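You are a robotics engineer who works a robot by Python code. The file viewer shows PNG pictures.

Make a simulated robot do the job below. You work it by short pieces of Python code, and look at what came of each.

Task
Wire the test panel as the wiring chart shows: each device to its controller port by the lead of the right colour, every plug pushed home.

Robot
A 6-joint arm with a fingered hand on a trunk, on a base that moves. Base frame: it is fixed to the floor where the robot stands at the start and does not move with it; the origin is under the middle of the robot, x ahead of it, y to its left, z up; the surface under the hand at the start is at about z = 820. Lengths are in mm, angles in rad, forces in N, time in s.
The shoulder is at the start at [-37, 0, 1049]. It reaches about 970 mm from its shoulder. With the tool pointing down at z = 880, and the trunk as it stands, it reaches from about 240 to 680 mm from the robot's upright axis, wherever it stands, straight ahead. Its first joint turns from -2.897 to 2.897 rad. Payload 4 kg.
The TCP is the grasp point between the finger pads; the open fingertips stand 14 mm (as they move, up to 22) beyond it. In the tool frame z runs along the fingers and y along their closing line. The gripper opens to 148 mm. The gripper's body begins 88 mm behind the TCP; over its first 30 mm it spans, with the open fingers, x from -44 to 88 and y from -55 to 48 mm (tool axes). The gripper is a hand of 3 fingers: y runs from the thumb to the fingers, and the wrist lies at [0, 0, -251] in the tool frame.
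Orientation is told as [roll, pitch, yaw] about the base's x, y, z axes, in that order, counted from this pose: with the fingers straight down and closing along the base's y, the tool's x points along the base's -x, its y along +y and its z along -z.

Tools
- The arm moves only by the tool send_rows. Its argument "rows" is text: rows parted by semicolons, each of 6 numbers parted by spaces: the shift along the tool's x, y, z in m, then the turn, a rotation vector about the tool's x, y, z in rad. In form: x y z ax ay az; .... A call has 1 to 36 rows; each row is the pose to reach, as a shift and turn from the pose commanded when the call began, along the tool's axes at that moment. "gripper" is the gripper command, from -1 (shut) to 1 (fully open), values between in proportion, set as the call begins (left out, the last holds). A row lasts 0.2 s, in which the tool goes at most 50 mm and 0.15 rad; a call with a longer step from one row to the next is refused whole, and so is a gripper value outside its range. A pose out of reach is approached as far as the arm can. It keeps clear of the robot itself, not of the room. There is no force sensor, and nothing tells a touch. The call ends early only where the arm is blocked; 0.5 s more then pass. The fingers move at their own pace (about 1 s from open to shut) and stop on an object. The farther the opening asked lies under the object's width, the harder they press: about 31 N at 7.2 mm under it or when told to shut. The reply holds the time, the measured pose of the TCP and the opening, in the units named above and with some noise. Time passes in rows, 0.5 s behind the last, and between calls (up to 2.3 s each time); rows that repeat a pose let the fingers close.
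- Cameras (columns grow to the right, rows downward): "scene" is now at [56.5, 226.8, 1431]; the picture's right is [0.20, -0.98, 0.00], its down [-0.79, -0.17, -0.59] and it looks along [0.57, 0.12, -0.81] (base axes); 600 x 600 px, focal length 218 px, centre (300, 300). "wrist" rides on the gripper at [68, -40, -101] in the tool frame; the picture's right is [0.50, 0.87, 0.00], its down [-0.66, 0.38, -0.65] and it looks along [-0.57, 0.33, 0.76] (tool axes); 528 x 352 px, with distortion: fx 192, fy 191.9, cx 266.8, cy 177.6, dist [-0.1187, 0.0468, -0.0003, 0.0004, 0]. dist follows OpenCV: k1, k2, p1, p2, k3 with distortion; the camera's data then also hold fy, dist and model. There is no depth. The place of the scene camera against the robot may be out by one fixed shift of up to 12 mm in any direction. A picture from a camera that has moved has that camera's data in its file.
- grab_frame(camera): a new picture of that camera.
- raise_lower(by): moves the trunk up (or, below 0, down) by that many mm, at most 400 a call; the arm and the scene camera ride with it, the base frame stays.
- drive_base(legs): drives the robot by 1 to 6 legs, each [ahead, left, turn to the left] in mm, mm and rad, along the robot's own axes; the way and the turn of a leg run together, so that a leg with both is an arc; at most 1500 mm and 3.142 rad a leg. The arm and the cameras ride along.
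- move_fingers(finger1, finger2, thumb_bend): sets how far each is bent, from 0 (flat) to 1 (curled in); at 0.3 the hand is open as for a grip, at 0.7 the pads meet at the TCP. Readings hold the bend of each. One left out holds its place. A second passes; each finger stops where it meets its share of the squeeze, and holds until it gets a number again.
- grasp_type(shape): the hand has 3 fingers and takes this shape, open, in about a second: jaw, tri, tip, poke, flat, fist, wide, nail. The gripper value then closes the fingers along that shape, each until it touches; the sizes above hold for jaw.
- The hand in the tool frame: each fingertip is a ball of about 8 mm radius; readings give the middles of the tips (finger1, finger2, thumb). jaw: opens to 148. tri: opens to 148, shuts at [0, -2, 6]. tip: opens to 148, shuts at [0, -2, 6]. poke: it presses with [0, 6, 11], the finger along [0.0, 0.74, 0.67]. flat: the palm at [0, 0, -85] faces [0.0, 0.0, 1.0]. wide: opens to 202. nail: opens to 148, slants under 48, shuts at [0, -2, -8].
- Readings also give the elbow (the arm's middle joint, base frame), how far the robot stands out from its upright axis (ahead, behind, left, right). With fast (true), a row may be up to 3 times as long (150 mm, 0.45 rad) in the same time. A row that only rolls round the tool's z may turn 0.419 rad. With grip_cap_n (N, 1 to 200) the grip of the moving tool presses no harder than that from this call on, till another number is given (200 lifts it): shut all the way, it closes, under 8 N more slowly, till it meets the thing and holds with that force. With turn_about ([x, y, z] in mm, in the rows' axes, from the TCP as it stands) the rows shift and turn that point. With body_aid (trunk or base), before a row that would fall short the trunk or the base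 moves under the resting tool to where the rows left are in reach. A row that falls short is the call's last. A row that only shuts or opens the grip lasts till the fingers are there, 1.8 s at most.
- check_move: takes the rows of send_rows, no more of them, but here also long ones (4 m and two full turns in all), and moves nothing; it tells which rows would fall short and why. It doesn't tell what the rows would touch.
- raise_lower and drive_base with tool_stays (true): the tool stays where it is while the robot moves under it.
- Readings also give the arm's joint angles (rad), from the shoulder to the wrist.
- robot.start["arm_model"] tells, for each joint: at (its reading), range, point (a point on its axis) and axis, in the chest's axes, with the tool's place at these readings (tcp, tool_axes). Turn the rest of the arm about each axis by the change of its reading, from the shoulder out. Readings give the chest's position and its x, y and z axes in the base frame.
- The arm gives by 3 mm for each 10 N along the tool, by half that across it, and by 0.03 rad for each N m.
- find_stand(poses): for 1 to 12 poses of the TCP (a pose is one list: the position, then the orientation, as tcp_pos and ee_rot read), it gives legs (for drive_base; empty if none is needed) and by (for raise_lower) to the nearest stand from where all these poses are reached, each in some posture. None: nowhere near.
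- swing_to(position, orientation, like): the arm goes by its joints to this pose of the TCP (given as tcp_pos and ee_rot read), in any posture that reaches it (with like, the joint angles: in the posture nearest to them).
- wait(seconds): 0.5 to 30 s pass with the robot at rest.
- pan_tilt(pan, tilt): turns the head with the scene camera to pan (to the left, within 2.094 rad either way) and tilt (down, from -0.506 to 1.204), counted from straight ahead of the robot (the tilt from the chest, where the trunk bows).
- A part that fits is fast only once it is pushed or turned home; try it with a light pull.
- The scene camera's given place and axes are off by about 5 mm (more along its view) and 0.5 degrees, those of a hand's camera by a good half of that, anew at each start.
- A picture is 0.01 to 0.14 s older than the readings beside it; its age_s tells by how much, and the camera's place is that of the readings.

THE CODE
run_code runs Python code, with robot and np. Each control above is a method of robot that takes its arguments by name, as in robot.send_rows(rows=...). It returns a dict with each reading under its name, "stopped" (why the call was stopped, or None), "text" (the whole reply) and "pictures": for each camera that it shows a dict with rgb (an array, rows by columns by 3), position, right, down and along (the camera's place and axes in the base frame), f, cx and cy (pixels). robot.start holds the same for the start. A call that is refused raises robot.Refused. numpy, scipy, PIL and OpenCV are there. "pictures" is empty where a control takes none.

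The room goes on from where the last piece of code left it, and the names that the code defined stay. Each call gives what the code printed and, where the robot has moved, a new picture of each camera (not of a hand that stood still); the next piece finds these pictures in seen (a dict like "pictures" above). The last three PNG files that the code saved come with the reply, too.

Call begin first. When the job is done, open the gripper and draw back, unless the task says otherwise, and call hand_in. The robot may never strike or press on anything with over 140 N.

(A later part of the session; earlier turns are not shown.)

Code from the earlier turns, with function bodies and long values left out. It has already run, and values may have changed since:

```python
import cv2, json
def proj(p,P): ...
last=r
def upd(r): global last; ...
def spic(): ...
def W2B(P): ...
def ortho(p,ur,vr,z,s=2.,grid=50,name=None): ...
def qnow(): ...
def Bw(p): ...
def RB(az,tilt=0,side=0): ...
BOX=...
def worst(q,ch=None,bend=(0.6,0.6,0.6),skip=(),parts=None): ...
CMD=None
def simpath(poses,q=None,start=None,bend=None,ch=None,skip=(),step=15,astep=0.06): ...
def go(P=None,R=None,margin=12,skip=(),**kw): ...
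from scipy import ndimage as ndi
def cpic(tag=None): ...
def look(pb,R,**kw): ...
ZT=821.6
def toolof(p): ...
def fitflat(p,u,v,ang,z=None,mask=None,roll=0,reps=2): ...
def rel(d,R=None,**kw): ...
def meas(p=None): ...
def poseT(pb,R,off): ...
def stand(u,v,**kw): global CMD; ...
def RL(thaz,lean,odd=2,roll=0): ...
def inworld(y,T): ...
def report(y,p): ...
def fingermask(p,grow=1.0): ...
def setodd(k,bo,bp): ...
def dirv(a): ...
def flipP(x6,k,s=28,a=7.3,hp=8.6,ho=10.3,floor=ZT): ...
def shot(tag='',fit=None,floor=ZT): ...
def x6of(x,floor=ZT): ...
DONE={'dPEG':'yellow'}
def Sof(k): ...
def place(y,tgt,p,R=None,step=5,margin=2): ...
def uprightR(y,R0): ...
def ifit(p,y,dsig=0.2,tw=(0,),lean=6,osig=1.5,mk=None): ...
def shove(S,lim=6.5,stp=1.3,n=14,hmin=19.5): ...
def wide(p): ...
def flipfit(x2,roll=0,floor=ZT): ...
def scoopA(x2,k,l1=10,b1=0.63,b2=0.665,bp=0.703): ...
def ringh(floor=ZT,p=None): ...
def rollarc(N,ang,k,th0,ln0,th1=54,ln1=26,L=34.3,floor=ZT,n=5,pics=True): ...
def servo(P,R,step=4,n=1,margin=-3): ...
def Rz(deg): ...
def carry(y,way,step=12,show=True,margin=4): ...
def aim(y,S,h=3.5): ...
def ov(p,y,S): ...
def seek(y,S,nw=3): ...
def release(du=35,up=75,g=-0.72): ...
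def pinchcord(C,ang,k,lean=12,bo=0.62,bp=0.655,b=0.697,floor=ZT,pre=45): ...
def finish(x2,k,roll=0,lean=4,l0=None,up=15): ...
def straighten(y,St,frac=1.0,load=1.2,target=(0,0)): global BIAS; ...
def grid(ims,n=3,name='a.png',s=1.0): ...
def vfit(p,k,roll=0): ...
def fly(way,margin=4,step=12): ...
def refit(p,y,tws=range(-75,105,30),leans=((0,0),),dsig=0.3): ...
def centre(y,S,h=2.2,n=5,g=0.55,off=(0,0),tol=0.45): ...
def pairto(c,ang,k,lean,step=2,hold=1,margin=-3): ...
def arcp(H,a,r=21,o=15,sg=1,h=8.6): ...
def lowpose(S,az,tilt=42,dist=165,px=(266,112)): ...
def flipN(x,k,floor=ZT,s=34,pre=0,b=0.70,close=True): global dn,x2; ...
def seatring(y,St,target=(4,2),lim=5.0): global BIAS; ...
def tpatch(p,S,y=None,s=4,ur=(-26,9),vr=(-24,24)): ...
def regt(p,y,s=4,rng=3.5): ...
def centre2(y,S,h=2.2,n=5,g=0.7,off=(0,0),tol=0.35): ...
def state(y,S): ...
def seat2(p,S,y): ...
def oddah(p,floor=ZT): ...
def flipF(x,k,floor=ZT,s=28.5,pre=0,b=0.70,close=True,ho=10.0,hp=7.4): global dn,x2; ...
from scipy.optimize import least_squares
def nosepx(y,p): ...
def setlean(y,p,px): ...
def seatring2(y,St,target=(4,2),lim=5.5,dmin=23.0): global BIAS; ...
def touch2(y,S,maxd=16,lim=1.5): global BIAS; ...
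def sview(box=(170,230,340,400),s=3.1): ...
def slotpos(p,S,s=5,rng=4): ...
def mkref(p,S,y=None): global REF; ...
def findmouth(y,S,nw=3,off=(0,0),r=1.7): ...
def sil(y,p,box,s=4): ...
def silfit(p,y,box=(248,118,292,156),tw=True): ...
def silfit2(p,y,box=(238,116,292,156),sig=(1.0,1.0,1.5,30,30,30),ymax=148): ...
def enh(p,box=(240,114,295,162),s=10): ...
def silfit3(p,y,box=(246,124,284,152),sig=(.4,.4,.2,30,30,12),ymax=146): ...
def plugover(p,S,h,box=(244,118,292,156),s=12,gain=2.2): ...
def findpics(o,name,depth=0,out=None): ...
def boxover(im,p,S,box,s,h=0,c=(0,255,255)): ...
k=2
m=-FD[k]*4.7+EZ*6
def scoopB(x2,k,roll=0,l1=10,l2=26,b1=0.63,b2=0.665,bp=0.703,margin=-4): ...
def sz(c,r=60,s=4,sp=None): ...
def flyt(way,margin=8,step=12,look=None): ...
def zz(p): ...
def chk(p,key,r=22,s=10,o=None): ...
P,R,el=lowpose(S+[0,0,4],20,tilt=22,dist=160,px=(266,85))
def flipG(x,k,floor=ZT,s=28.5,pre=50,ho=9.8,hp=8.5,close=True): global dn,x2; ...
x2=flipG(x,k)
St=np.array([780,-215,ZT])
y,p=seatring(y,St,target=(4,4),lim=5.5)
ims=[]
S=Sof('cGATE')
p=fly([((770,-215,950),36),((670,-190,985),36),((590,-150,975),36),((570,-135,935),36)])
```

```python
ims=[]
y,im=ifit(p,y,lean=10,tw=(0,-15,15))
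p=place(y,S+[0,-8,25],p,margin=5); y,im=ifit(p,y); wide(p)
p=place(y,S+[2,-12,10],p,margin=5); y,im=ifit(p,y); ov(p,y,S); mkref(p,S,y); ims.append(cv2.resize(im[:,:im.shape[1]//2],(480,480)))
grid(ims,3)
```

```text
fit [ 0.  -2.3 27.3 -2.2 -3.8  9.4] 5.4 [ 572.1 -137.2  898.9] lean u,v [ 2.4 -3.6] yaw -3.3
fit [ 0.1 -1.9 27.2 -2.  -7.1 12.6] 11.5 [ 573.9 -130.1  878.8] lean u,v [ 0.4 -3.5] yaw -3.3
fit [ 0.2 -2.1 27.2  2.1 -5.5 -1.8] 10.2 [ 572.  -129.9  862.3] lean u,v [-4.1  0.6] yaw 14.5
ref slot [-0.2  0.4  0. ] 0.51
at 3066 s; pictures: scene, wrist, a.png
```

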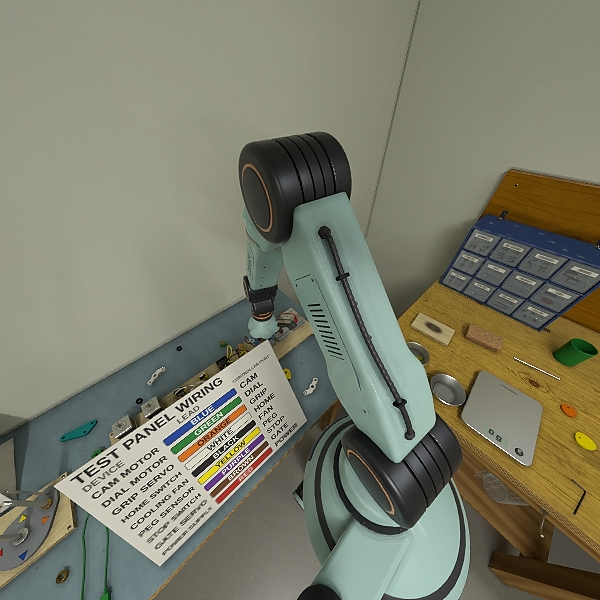

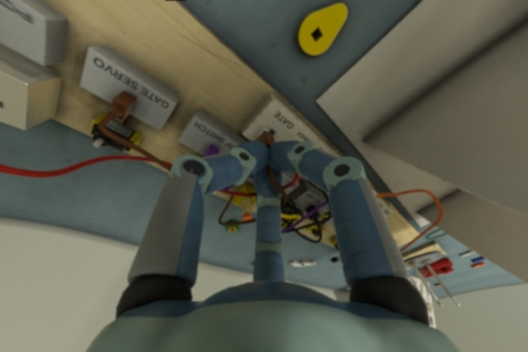

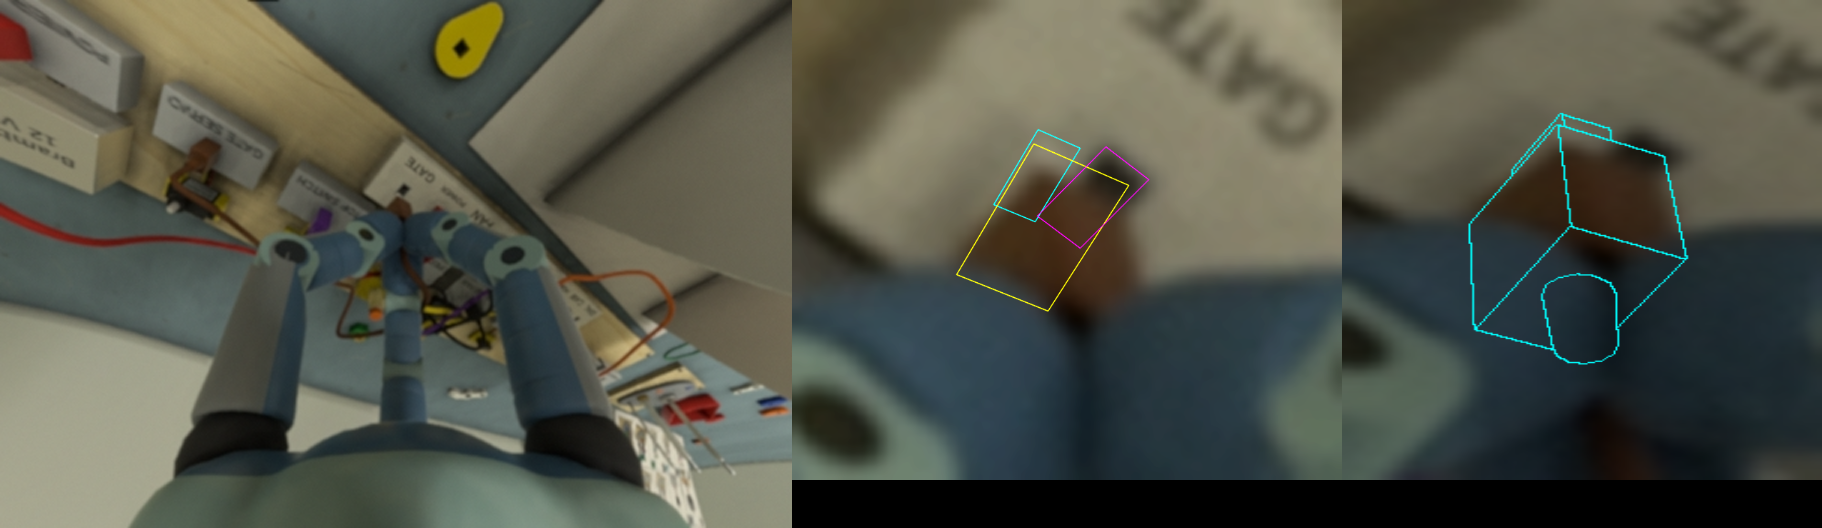

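```python
def silb(y,p,box,s=4):
    O,Rp=inworld(y,toolof(p)); M=np.zeros(((box[3]-box[1])*s,(box[2]-box[0])*s),np.uint8)
    X=np.array([O+Rp@[a,b*6.9,c*4.3] for a in (-18,0) for b in (1,-1) for c in (1,-1)]); q=(proj(p,X)-box[:2]+0.5)*s-0.5
    cv2.fillConvexPoly(M,cv2.convexHull((q*16).astype(np.int32)),255,cv2.LINE_AA,4)
    return cv2.resize(cv2.GaussianBlur(M.astype(np.float32)/255,(0,0),0.85*s),(box[2]-box[0],box[3]-box[1]),interpolation=cv2.INTER_AREA)
def silfit4(p,y,chan,box=(246,122,288,152),sig=(.5,.5,.2,30,30,15),ymax=146,bluemask=None):
    a=p['rgb'][box[1]:box[3],box[0]:box[2]].astype(float); g=chan(a)
    blue=ndi.binary_dilation(ndi.binary_opening(a[...,2]>a[...,0]*1.1,iterations=1) if bluemask is None else bluemask[box[1]:box[3],box[0]:box[2]],iterations=2 if bluemask is None else 1); valid=~blue; valid[int(ymax-box[1]):]=False
    y=np.array(y,float); z=y.copy(); hi=np.percentile(g[valid],96); lo=np.percentile(g[valid],35)
    for rep in range(2):
        ob=np.clip((g-lo)/(hi-lo),0,1)
        def f(z): return np.r_[(silb(z,p,box)-ob)[valid],(z-y)/np.array(sig)*0.5]
        st=np.array([.15,.15,.2,.4,.4,1.])
        r=least_squares(f,z,x_scale=st,jac=lambda l:np.array([(f(l+e)-f(l-e))/(2*e.sum()) for e in np.diag(st)]).T,loss='soft_l1',f_scale=0.3); z=r.x
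        s0=silb(z,p,box); hi=np.median(g[valid&(s0>0.9)]); lo=np.median(g[valid&(s0<0.05)&ndi.binary_dilation(s0>0.5,iterations=4)])
    silfit4.dbg=cv2.resize((np.repeat(np.hstack([ob*valid+0.3*~valid,silb(z,p,box)*valid+0.3*~valid])[...,None],3,2)*255).astype(np.uint8),None,fx=7,fy=7,interpolation=cv2.INTER_NEAREST)
    print('silfit4',np.round(z,1),round(r.cost,2),*report(z,p)); return z
BR=lambda a:-(a[...,1]+a[...,2])+1.0*a[...,0]
ims=[]
y=np.array([0.1,-2.1,27.3,-2.2,-3.8,9.4])
p=place(y,S+[0,0,19],p,CMD[1],margin=5); wide(p)
y=silfit4(p,y,BR); ims.append(silfit4.dbg); ov(p,y,S)
grid(ims,3)
```

```text
silfit4 [ 0.1 -2.  27.3 -2.8 -4.9  9.1] 16.68 [ 575.4 -121.1  872.2] lean u,v [0.4 2.3] yaw 3.5
at 3067 s; pictures: scene, wrist, a.png
```

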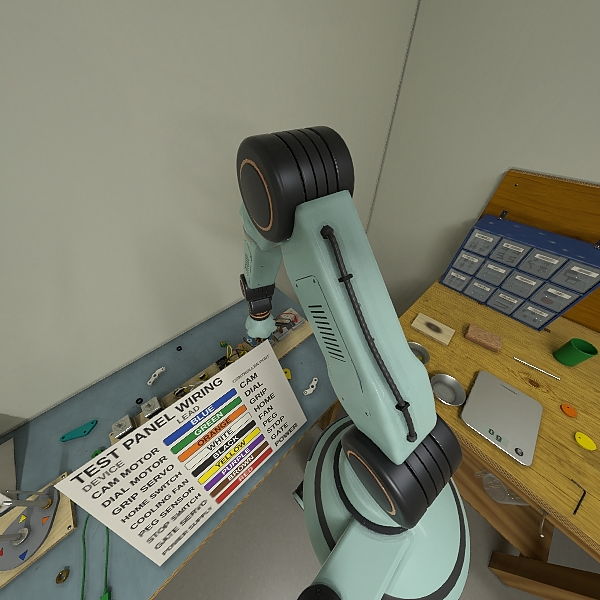

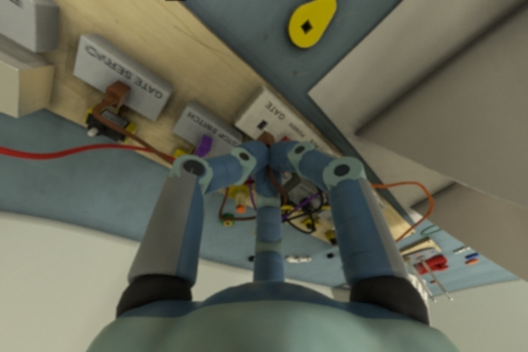

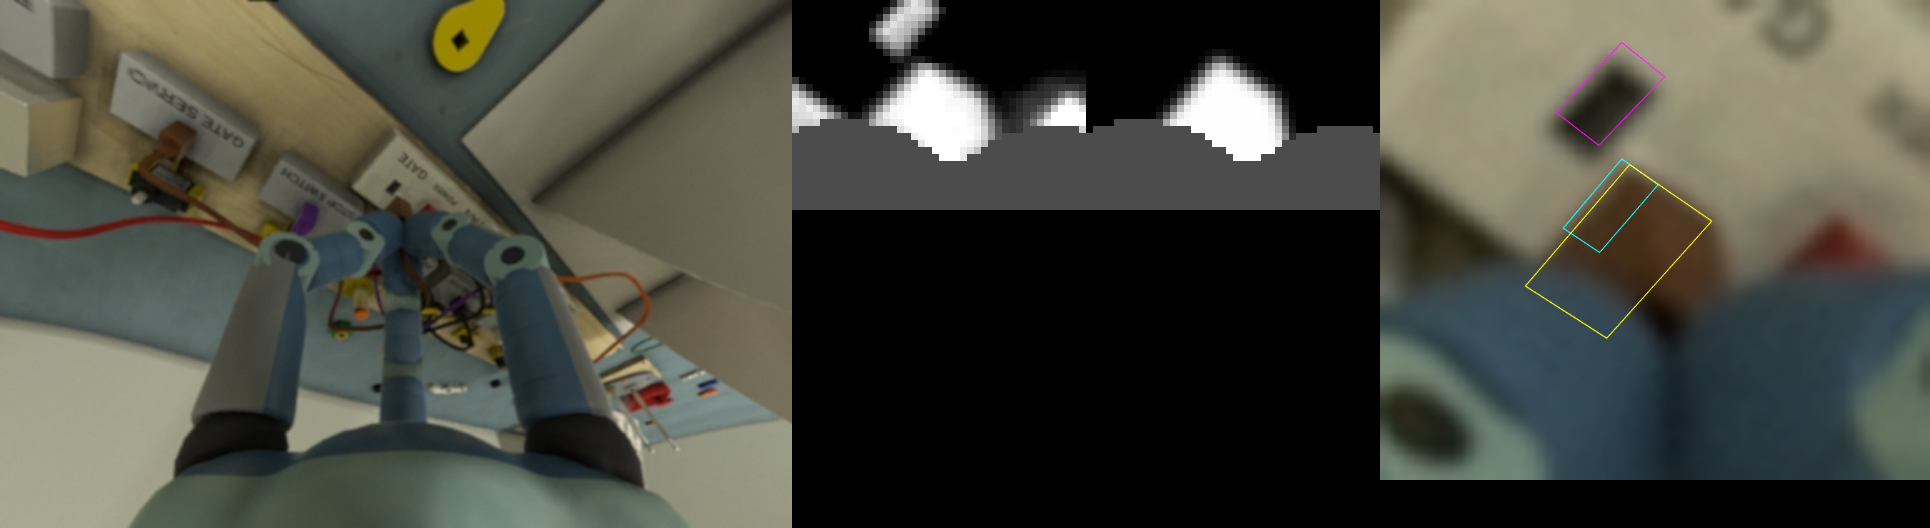

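```python
ims=[]
p=place(y,S+[0,0,17],p,margin=5); mkref(p,S,y); ov(p,y,S+REF[1])
p=place(y,S+REF[1]+[0,0,5],p,margin=2); ov(p,y,S+REF[1])
o,p=centre2(y,S); ov(p,y,S+o)
n,er,p=findmouth(y,S)
grid(ims,3)
```

```text
ref slot [0.2 0.4 0. ] 0.97
c2 [-0.  -0.1  5.6] [ 0.9 -0.4] 0.97; c2 [ 0.1 -0.1  3.6] [1.2 0.1] 0.97; c2 [-0.2 -0.7  2.5] [0.9 1.9] 0.96; c2 [-0.1 -0.6  2.5] [0.7 1.9] 0.96; c2 [0.1 1.2 1.5] [0.9 0.1] 0.97; 
c2 [0.1 1.2 1.5] [0.9 0.1] 0.97; c2 [-0.4  0.5  1.4] [0.7 0.1] 0.97; c2 [0.5 0.2 1.8] [ 0.7 -0.6] 0.97; 
enter [(1.0, 0.7), (-0.0, 1.2), (-1.6, 1.1), (-3.2, 1.0), (-3.6, 2.1)] xy [ 1.9 -0.4]
state [ 1.4  0.2 -3.6] [ 0.3 -0.1  2.1] 0.95
at 3077 s; pictures: scene, wrist, a.png
```

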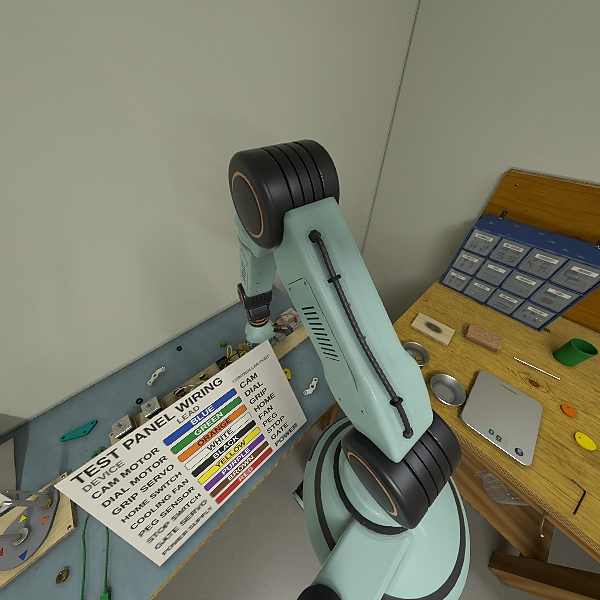

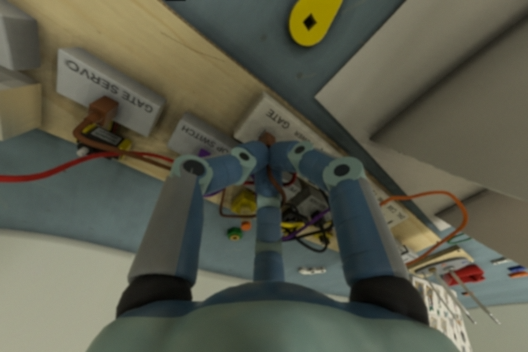

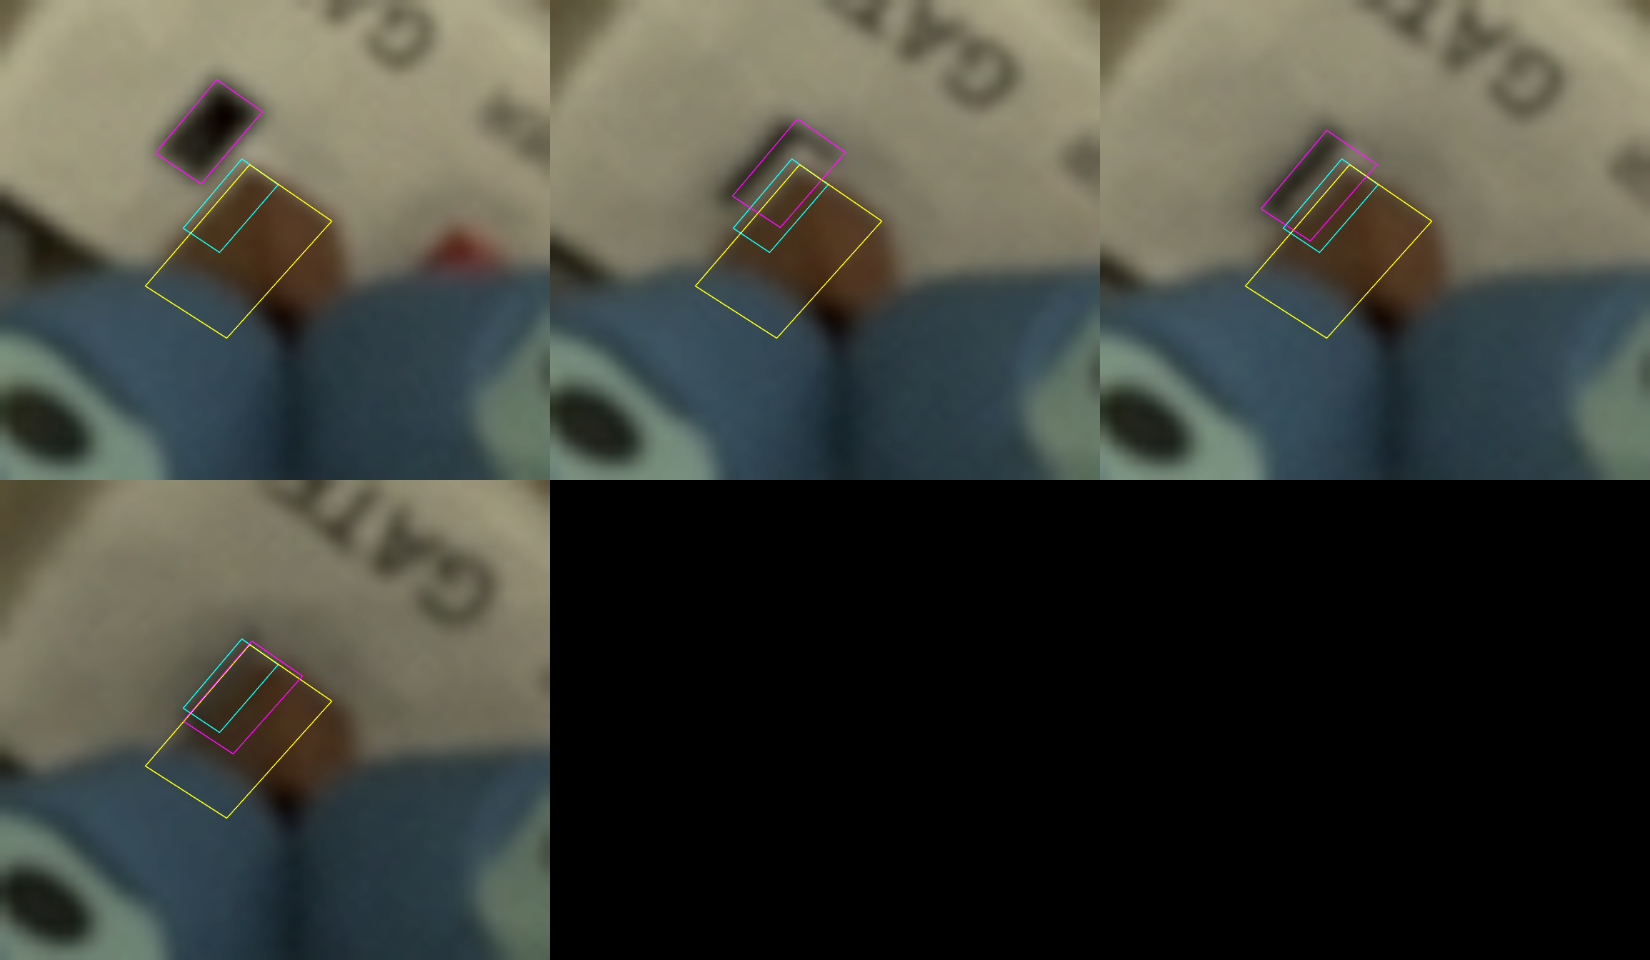

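```python
ims=[]
rel(Bw([-0.8,0,0]),hold=1,show=False)
print(worst(qnow(),skip=('table','board','ctrl','devs')))
h,er,p=shove(S,n=16,lim=7.5); x=seat2(p,S,y); o,q=regt(p,y); ims.append(plugover(p,S+o,0,gain=1.5))
grid(ims,4)
```

```text
(43.2, 'pegc', 'finger')
shove [(31.8, 3.2), (30.2, 2.9), (29.8, 3.9), (28.6, 3.9), (26.6, 3.3), (26.9, 4.9), (25.7, 4.9), (25.2, 5.7), (23.6, 5.5), (23.3, 6.5), (23.2, 7.7)] er [-0.1 -0.1  7.7]
shoulder h -0.4 off [ 0. -0.] ang [-0.5  0.1  0.5] e 3.2 ring h 24.5 0.93
at 3084 s; pictures: scene, wrist, a.png
```

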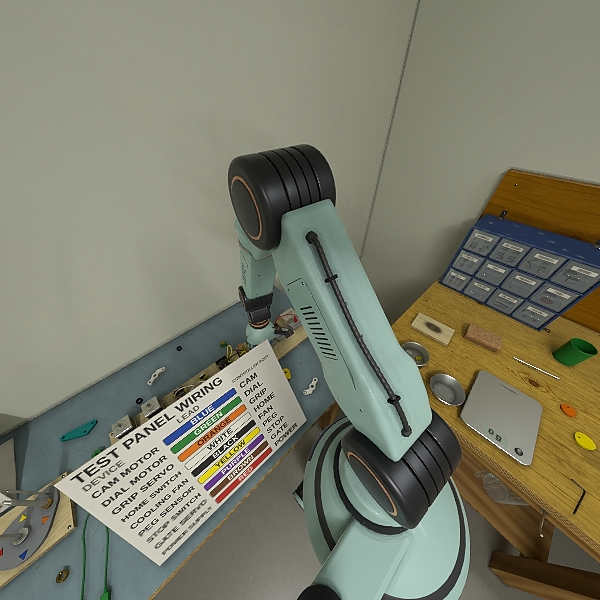

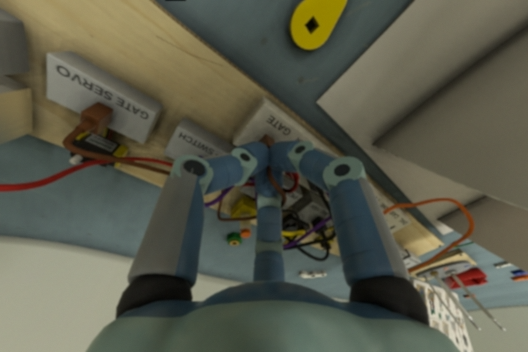

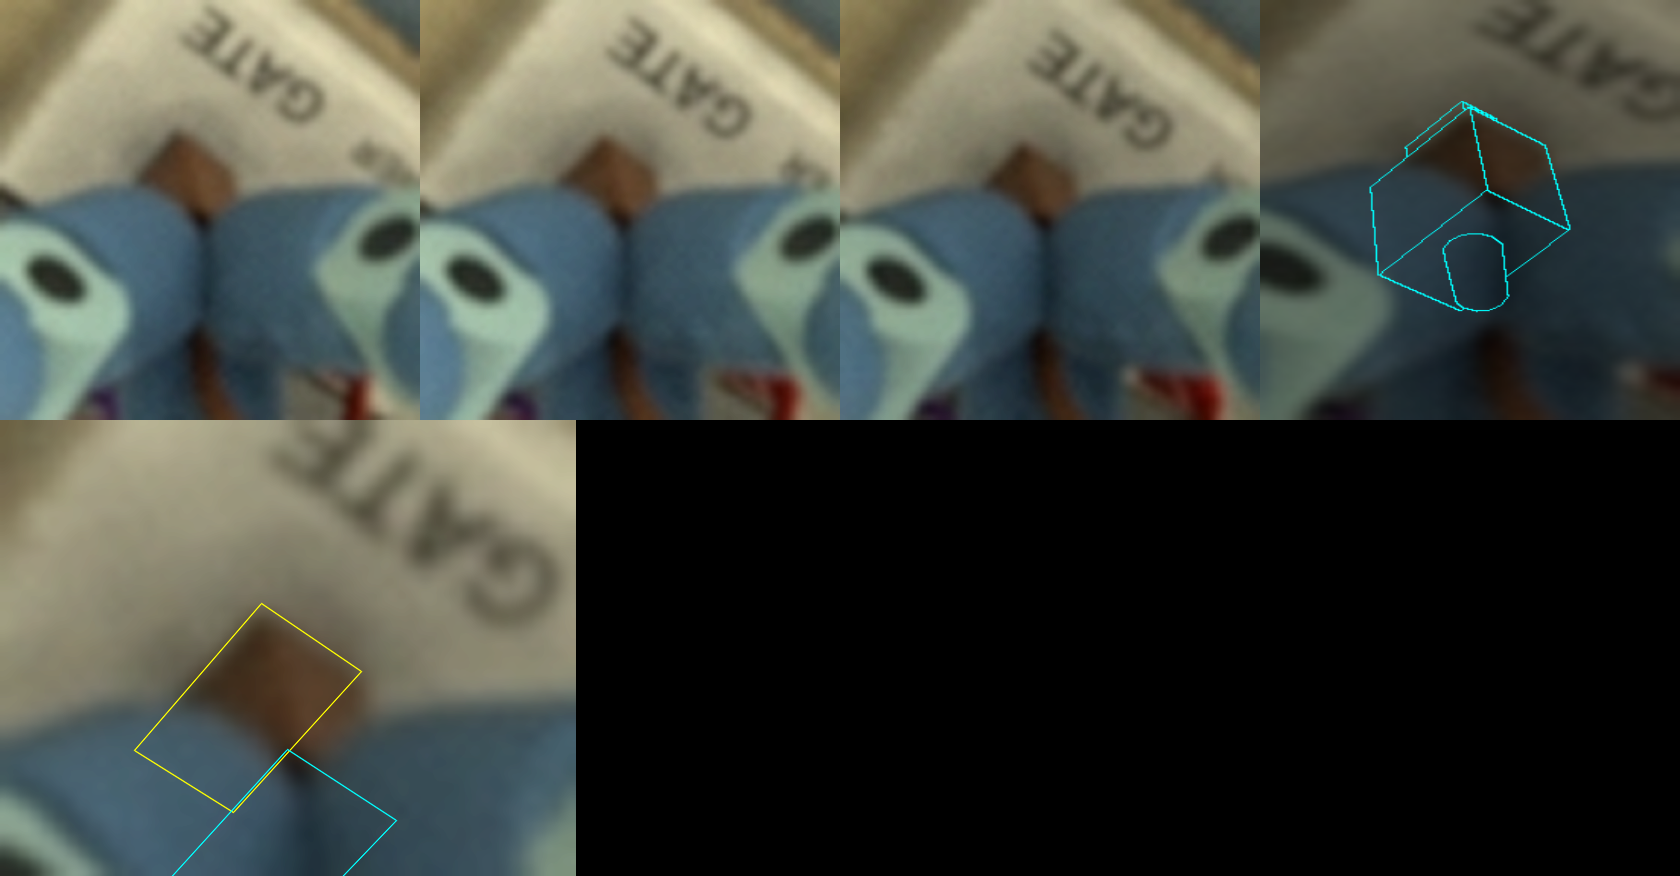

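```python
ims=[]
release(du=0,up=85); DONE['cGATE']='brown'
P,R,el=lowpose(S+[0,0,4],65,tilt=30,dist=175,px=(266,85)); print(W2B(P),el); go(P,R,show=False,hold=2,margin=15); p=cpic(); wide(p); chk(p,'cGATE'); chk(p,'dSTOP')
grid(ims[1:],2)
```

```text
[ 571.2 -119.6  929.3] 45.11392658478899
Traceback (most recent call last):
  File "code491", line 3, in <module>
    P,R,el=lowpose(S+[0,0,4],65,tilt=30,dist=175,px=(266,85)); print(W2B(P),el); go(P,R,show=False,hold=2,margin=15); p=cpic(); wide(p); chk(p,'cGATE'); chk(p,'dSTOP')
                                                                                 ~~^^^^^^^^^^^^^^^^^^^^^^^^^^^^^^^^^
  File "code23", line 17, in go
    if not s['ok'] or s['clear'][0]<margin: raise RuntimeError('path check: %s'%s)
                                            ^^^^^^^^^^^^^^^^^^^^^^^^^^^^^^^^^^^^^^
RuntimeError: path check: {'ok': np.False_, 'why': '', 'q': array([ 0.4,  0.5,  0. ,  2.2,  1.1,  0.6, -3.6]), 'clear': (30.8, 'chart', 'palm'), 'jm': np.float64(-0.57), 'dq': np.float64(0.18)}
at 3090 s; pictures: scene, wrist
```

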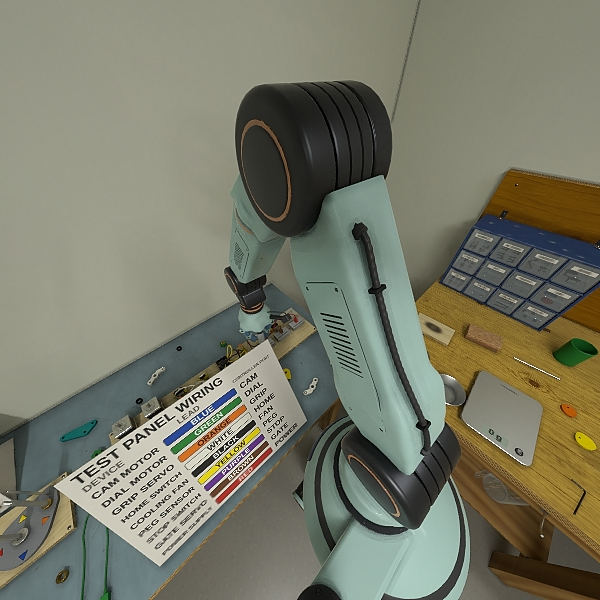

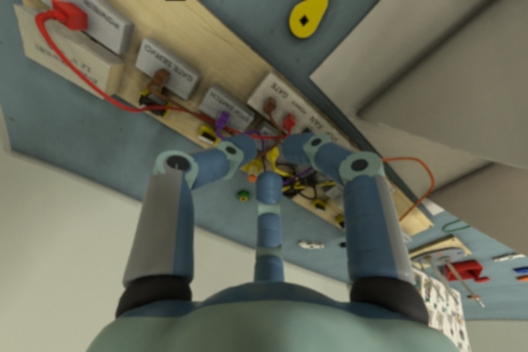

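```python
ims=[]
chk(cpic(),'cGATE')
go(Bw([640,-110,1060]),RB(20,0),show=False,margin=15)
go(Bw([620,-90,1160]),RB(0,0),show=False,margin=15); print(worst(qnow()))
stand(163,330)
go(Bw([480,560,1160]),RB(20,0),show=False,margin=15)
p=cpic(); wide(p); sp2=spic(); ims.append(sp2['rgb'].copy()); grid(ims,3)
```

```text
cGATE h 2.8 o [0. 0.] [ 2.3 -1.8  1.6] e 5.2
(126.3, 'chart', 'finger')
stand [166.5 329.7   0.2] None []
at 3098 s; pictures: scene, wrist, a.png
```

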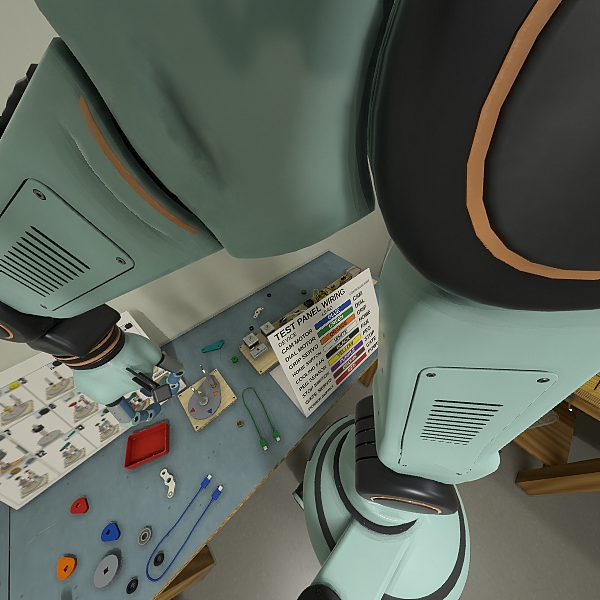

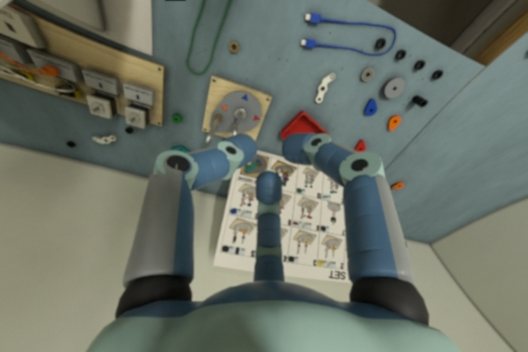

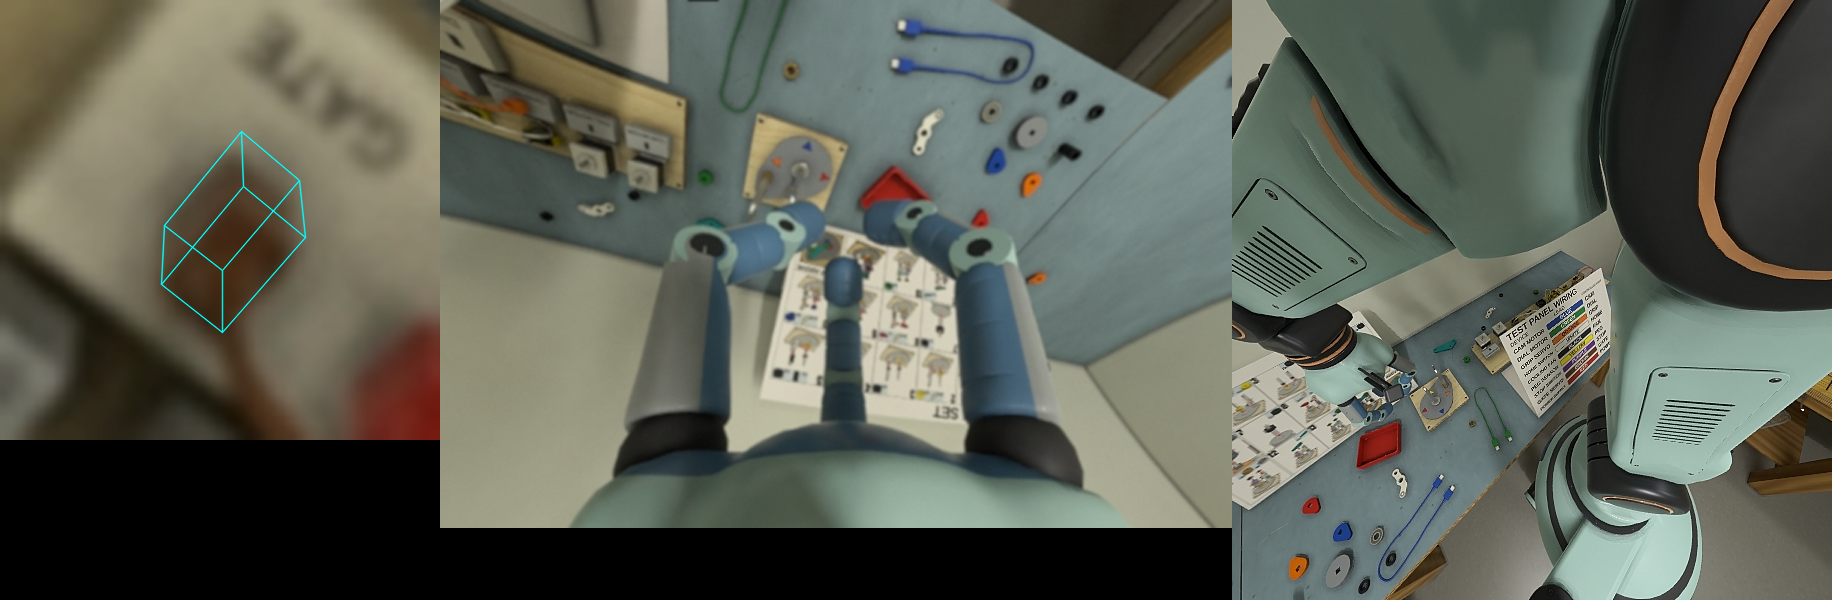

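```python
ims=[ortho(p,(320,620),(380,950),ZT+3,s=2)]
go(Bw([560,380,1160]),RB(0,0),show=False,margin=15)
print([ (k_,v_) for k_,v_ in last.items() if 'pan' in k_ or 'head' in k_ or 'stand' in k_ or 'out' in k_])
upd(robot.pan_tilt(pan=1.5,tilt=1.0)); ims.append(spic()['rgb'].copy())
grid(ims,2)
```

```text
[("joints allow a turn about the tool's z of", [3.84, -2.094]), ('robot x, y, heading', [101.2, 354.8, 0.187]), ('stands out', [453.0, 260.0, 359.0, 260.0]), ('head pan, tilt', [-0.75, 0.799])]
at 3102 s; pictures: scene, wrist, a.png
```

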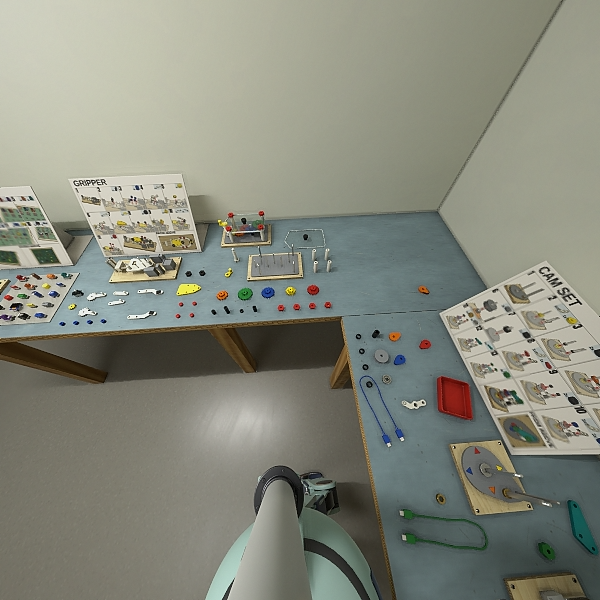

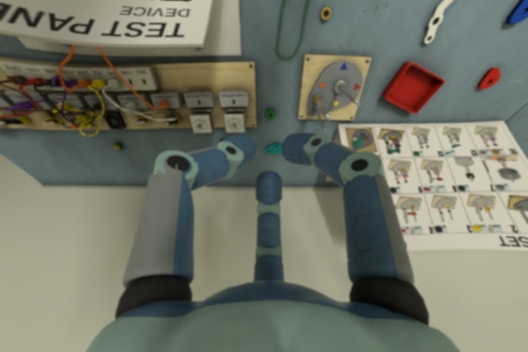

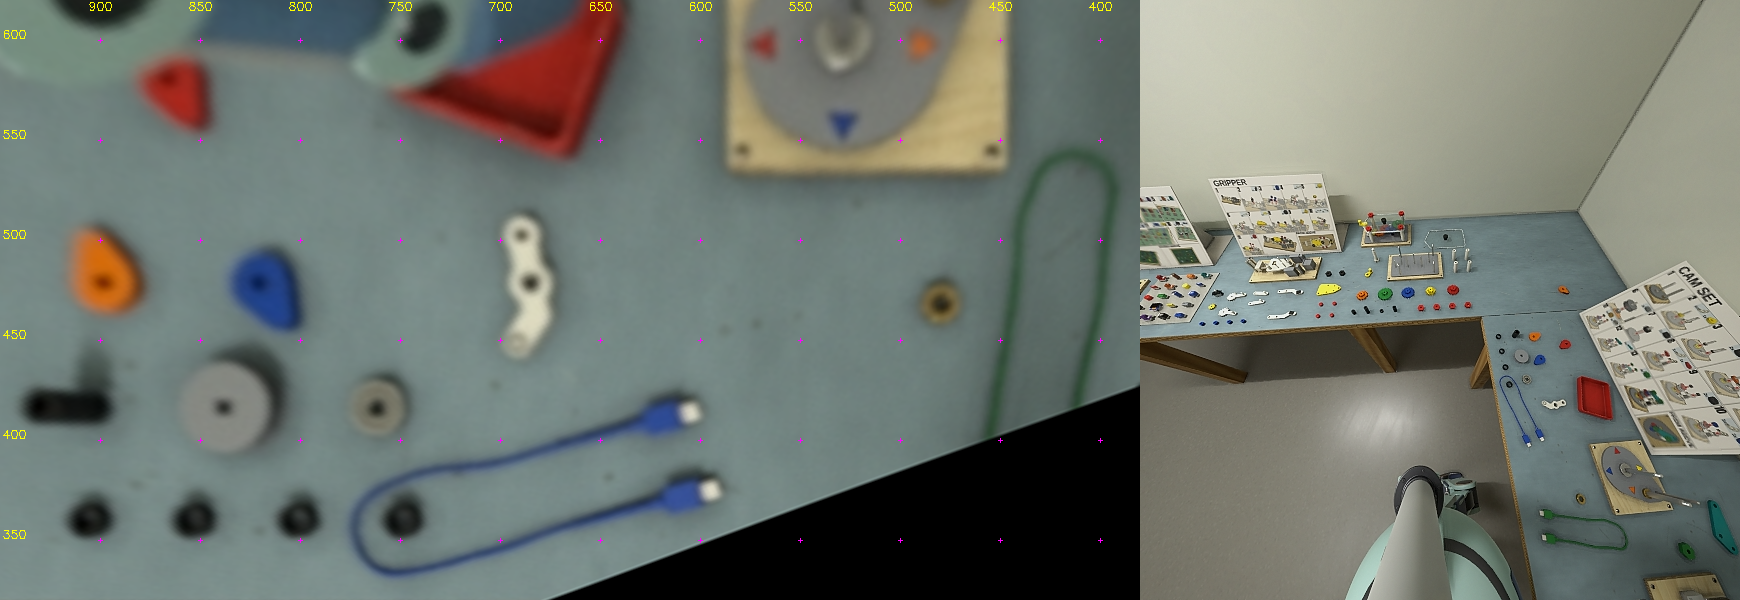

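```python
ims=[]
upd(robot.pan_tilt(pan=-0.45,tilt=0.95))
BOX['tray']=([540,620,820],[680,790,850])
stand(20,660)
print(W2B(meas()[0]),worst(qnow()))
go(Bw([420,620,1000]),RB(35,0),show=False,margin=15)
p=look((425,640,890),RB(38,6),margin=8); wide(p)
ims.append(ortho(p,(340,460),(560,700),ZT+4,s=5,grid=20))
x,e,im=fitflat(p,413,610,281,mask=fingermask(p),reps=3); print(x,e); ims.append(cv2.resize(im[:,:im.shape[1]//2],(450,400)))
grid(ims,3)
```

```text
stand [ 15.5 659.9   0.2] None []
[ 412.1  709.5 1159.6] (188.3, 'camchart', 'finger')
[414.6 610.9 285.2] 4.21919529649436
at 3110 s; pictures: scene, wrist, a.png
```

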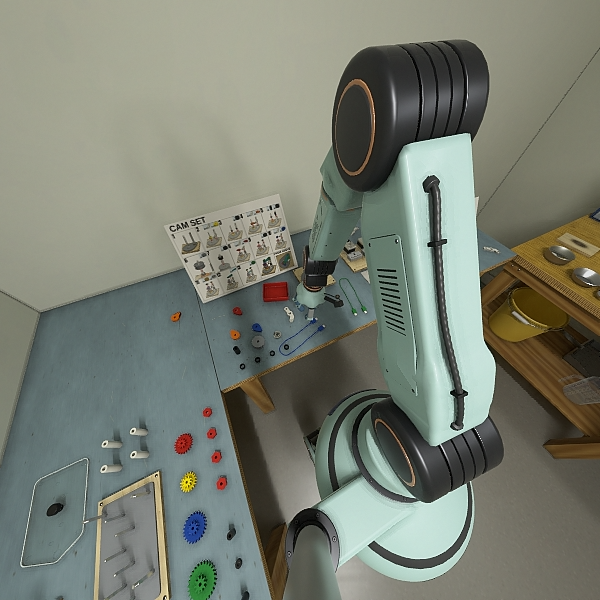

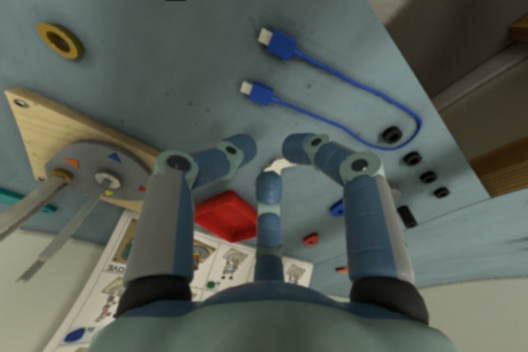

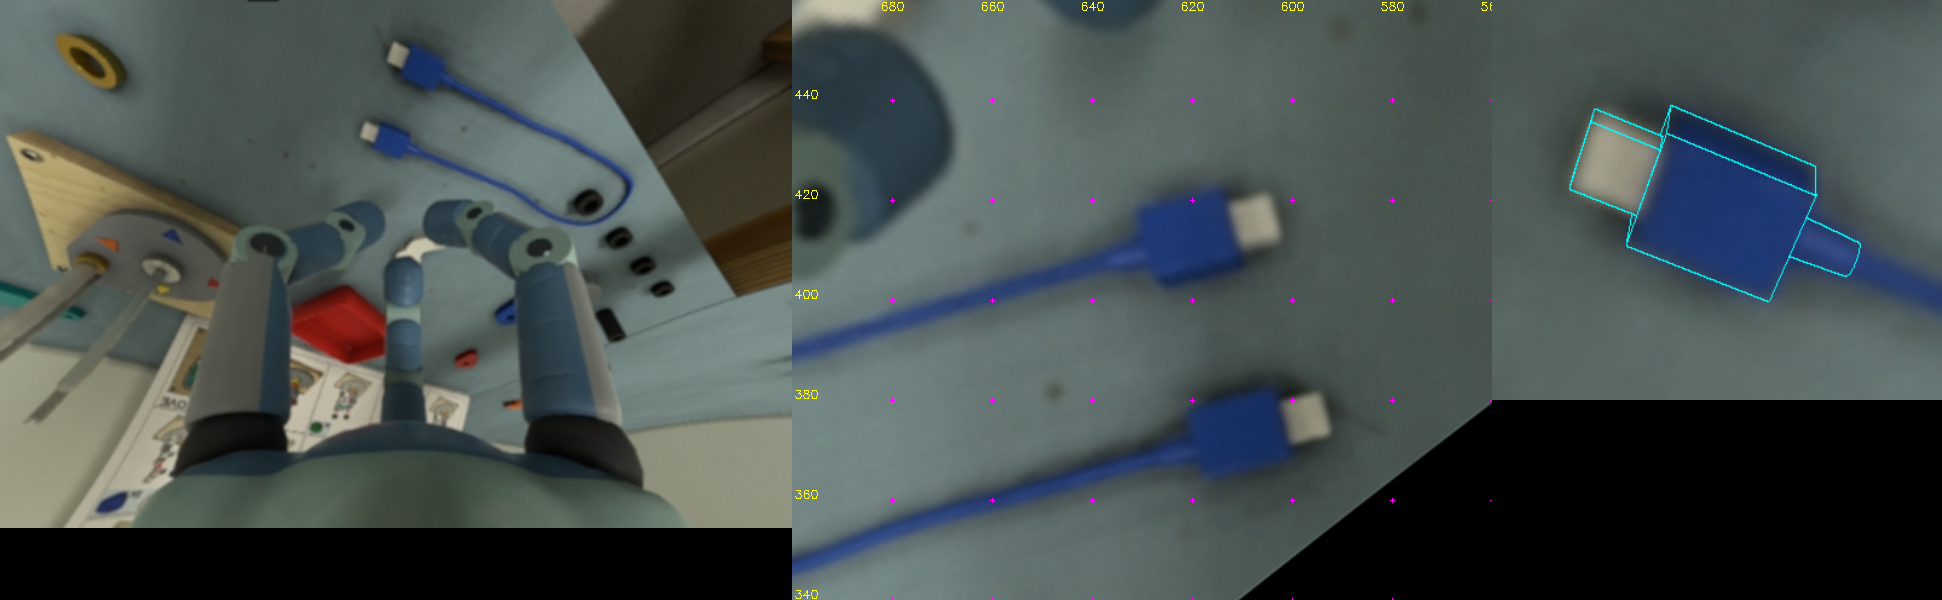

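```python
P,R,bo,lean=flipP(x6of(x,ZT),k,28.5,6.0,8.5,9.8,ZT)
c=np.array([*x[:2],ZT+25])-dirv(x[2])*28
s=simpath([(P+[0,0,40],R),(P,R),(poseT(c,RL(x[2],28,k),m),RL(x[2],28,k)),(poseT(c+[0,0,40],RL(x[2],0,k),m),RL(x[2],0,k))],skip=('table',)); print(s); print(qnow())
```

```text
{'ok': np.True_, 'why': '', 'q': array([ 0.1,  0.5,  0. ,  2.2,  0. ,  0.4, -1.9]), 'clear': (88.7, 'camstand', 'palm'), 'jm': np.float64(0.33), 'dq': np.float64(0.32)}
[ 0.1  0.5  0.   2.2  0.3  0.3 -2.1]
at 3110 s; pictures: none, as the robot has not moved
```

```python
ims=[]
go(Bw([470,640,960]),RB(42,0),show=False,margin=15)
stand(-75,630)
go(Bw([410,635,930]),RB(44,0),show=False,margin=15)
p=look((425,640,885),RB(42,6),margin=8); x,e,im=fitflat(p,*x,mask=fingermask(p),reps=4); print(x,e,qnow())
if e<7:
    x2=flipG(x,k,pre=45)
else: ims.append(im)
grid(ims,3)
```

```text
stand [-70.  628.    0.2] None []
[412.6 609.7 285.1] 5.637121757459572 [ 0.   0.7  0.   1.9  0.2  0.4 -1.9]
fit [414.6 611.1 284.8] 6.3
s [10.5 10.2 11.6] [0.66, 0.66, 0.58] [415.3 610.2 825.8 285.7  11.4   6.3]
[ 8.4 -0.3 11.6]
s2 [ 8.1  7.9 10.7] [0.66, 0.66, 0.58] [412.  609.1 826.2 282.9  14.7   5.5]
[ 8.1 -0.6 10.7]
68 gap 18.9 [ 7.1  9.2 10. ] [0.69, 0.68, 0.57] [414.  613.5 825.8 281.3  23.7   5.7]
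70 gap 15.3 [7.2 9.1 8.5] [0.69, 0.7, 0.58] [412.1 613.5 825.9 282.1  31.9  -2. ]
at 3126 s; pictures: scene, wrist, a.png
```

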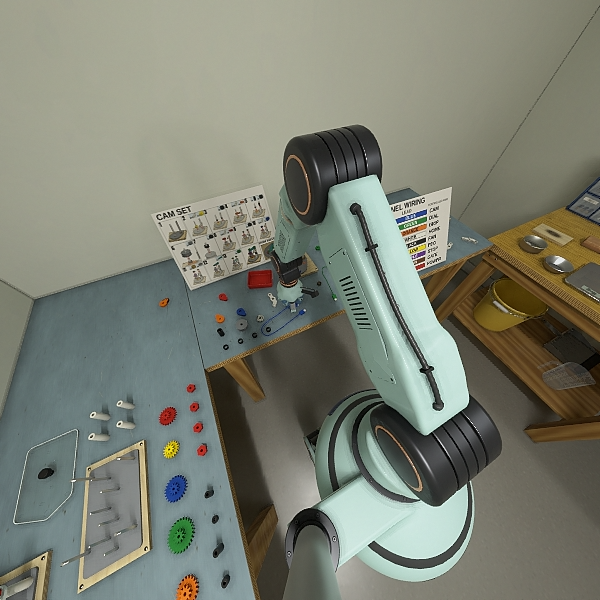

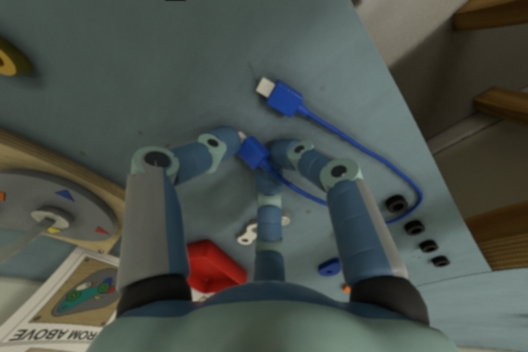

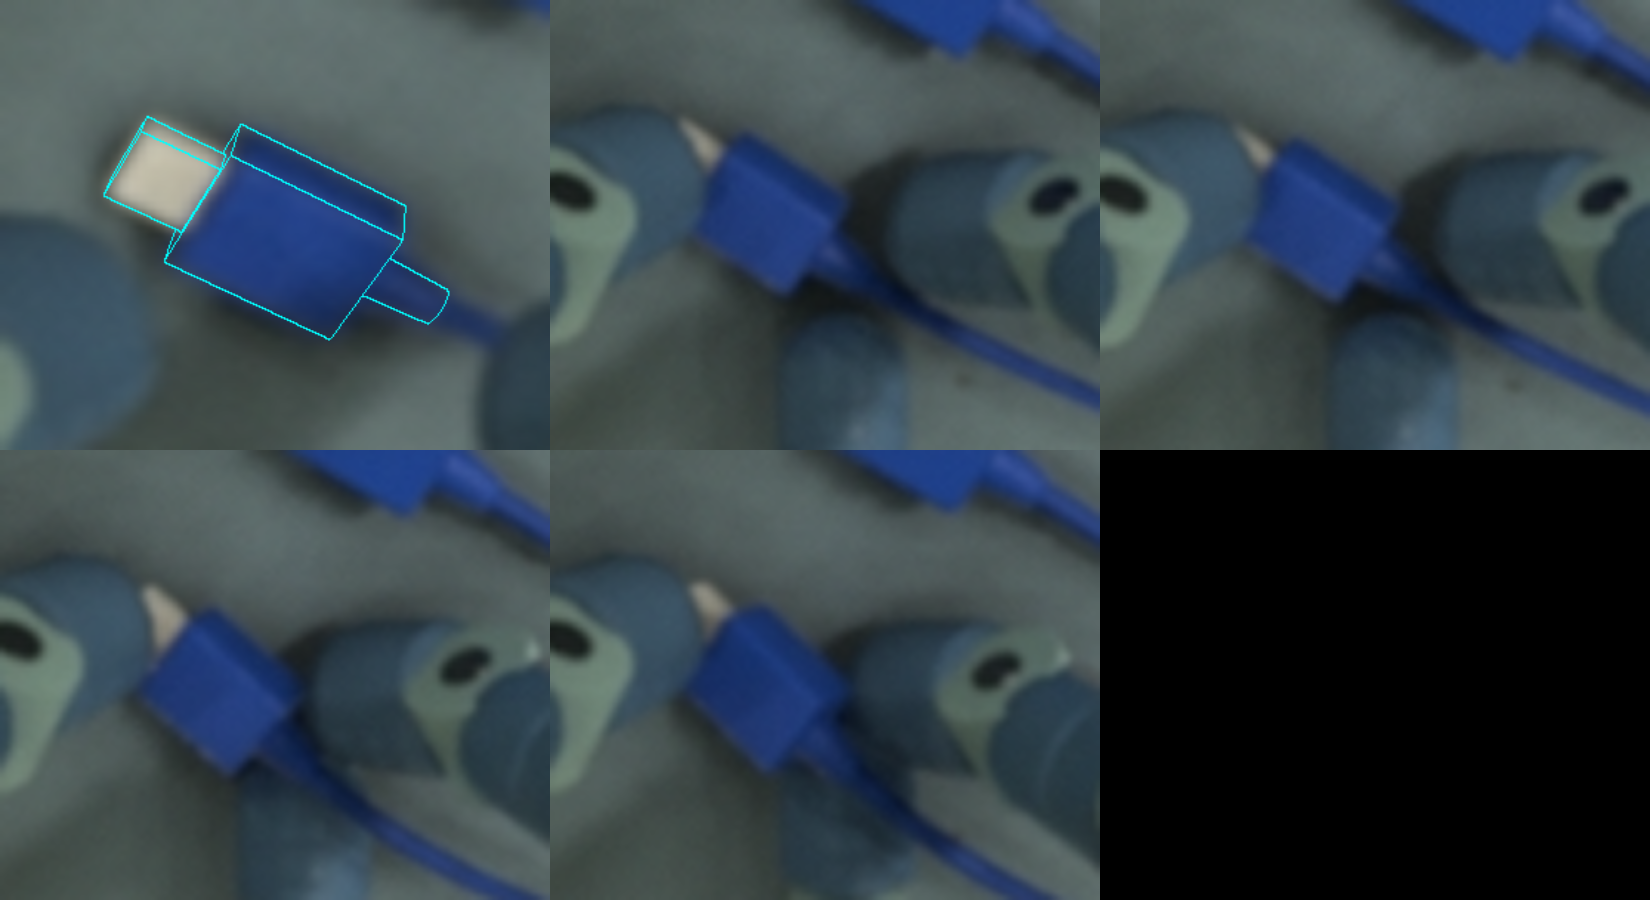

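```python
ims=[]
scoopB(x2,k,roll=0,bp=0.70)
grid(ims,2)
```

```text
pair 0.7 14.2
10 gap 14.2 [ 9.9  8.6 13.3] [0.7, 0.7, 0.59] 
26 [13.3 13.6 27.6] [0.7, 0.7, 0.58] 
a gap 13.8 [19.1 19.4 30.6] [0.7, 0.7, 0.63] 
a2 gap 14.0 [26.6 25.3 34.9] [0.7, 0.7, 0.65]
at 3135 s; pictures: scene, wrist, a.png
```

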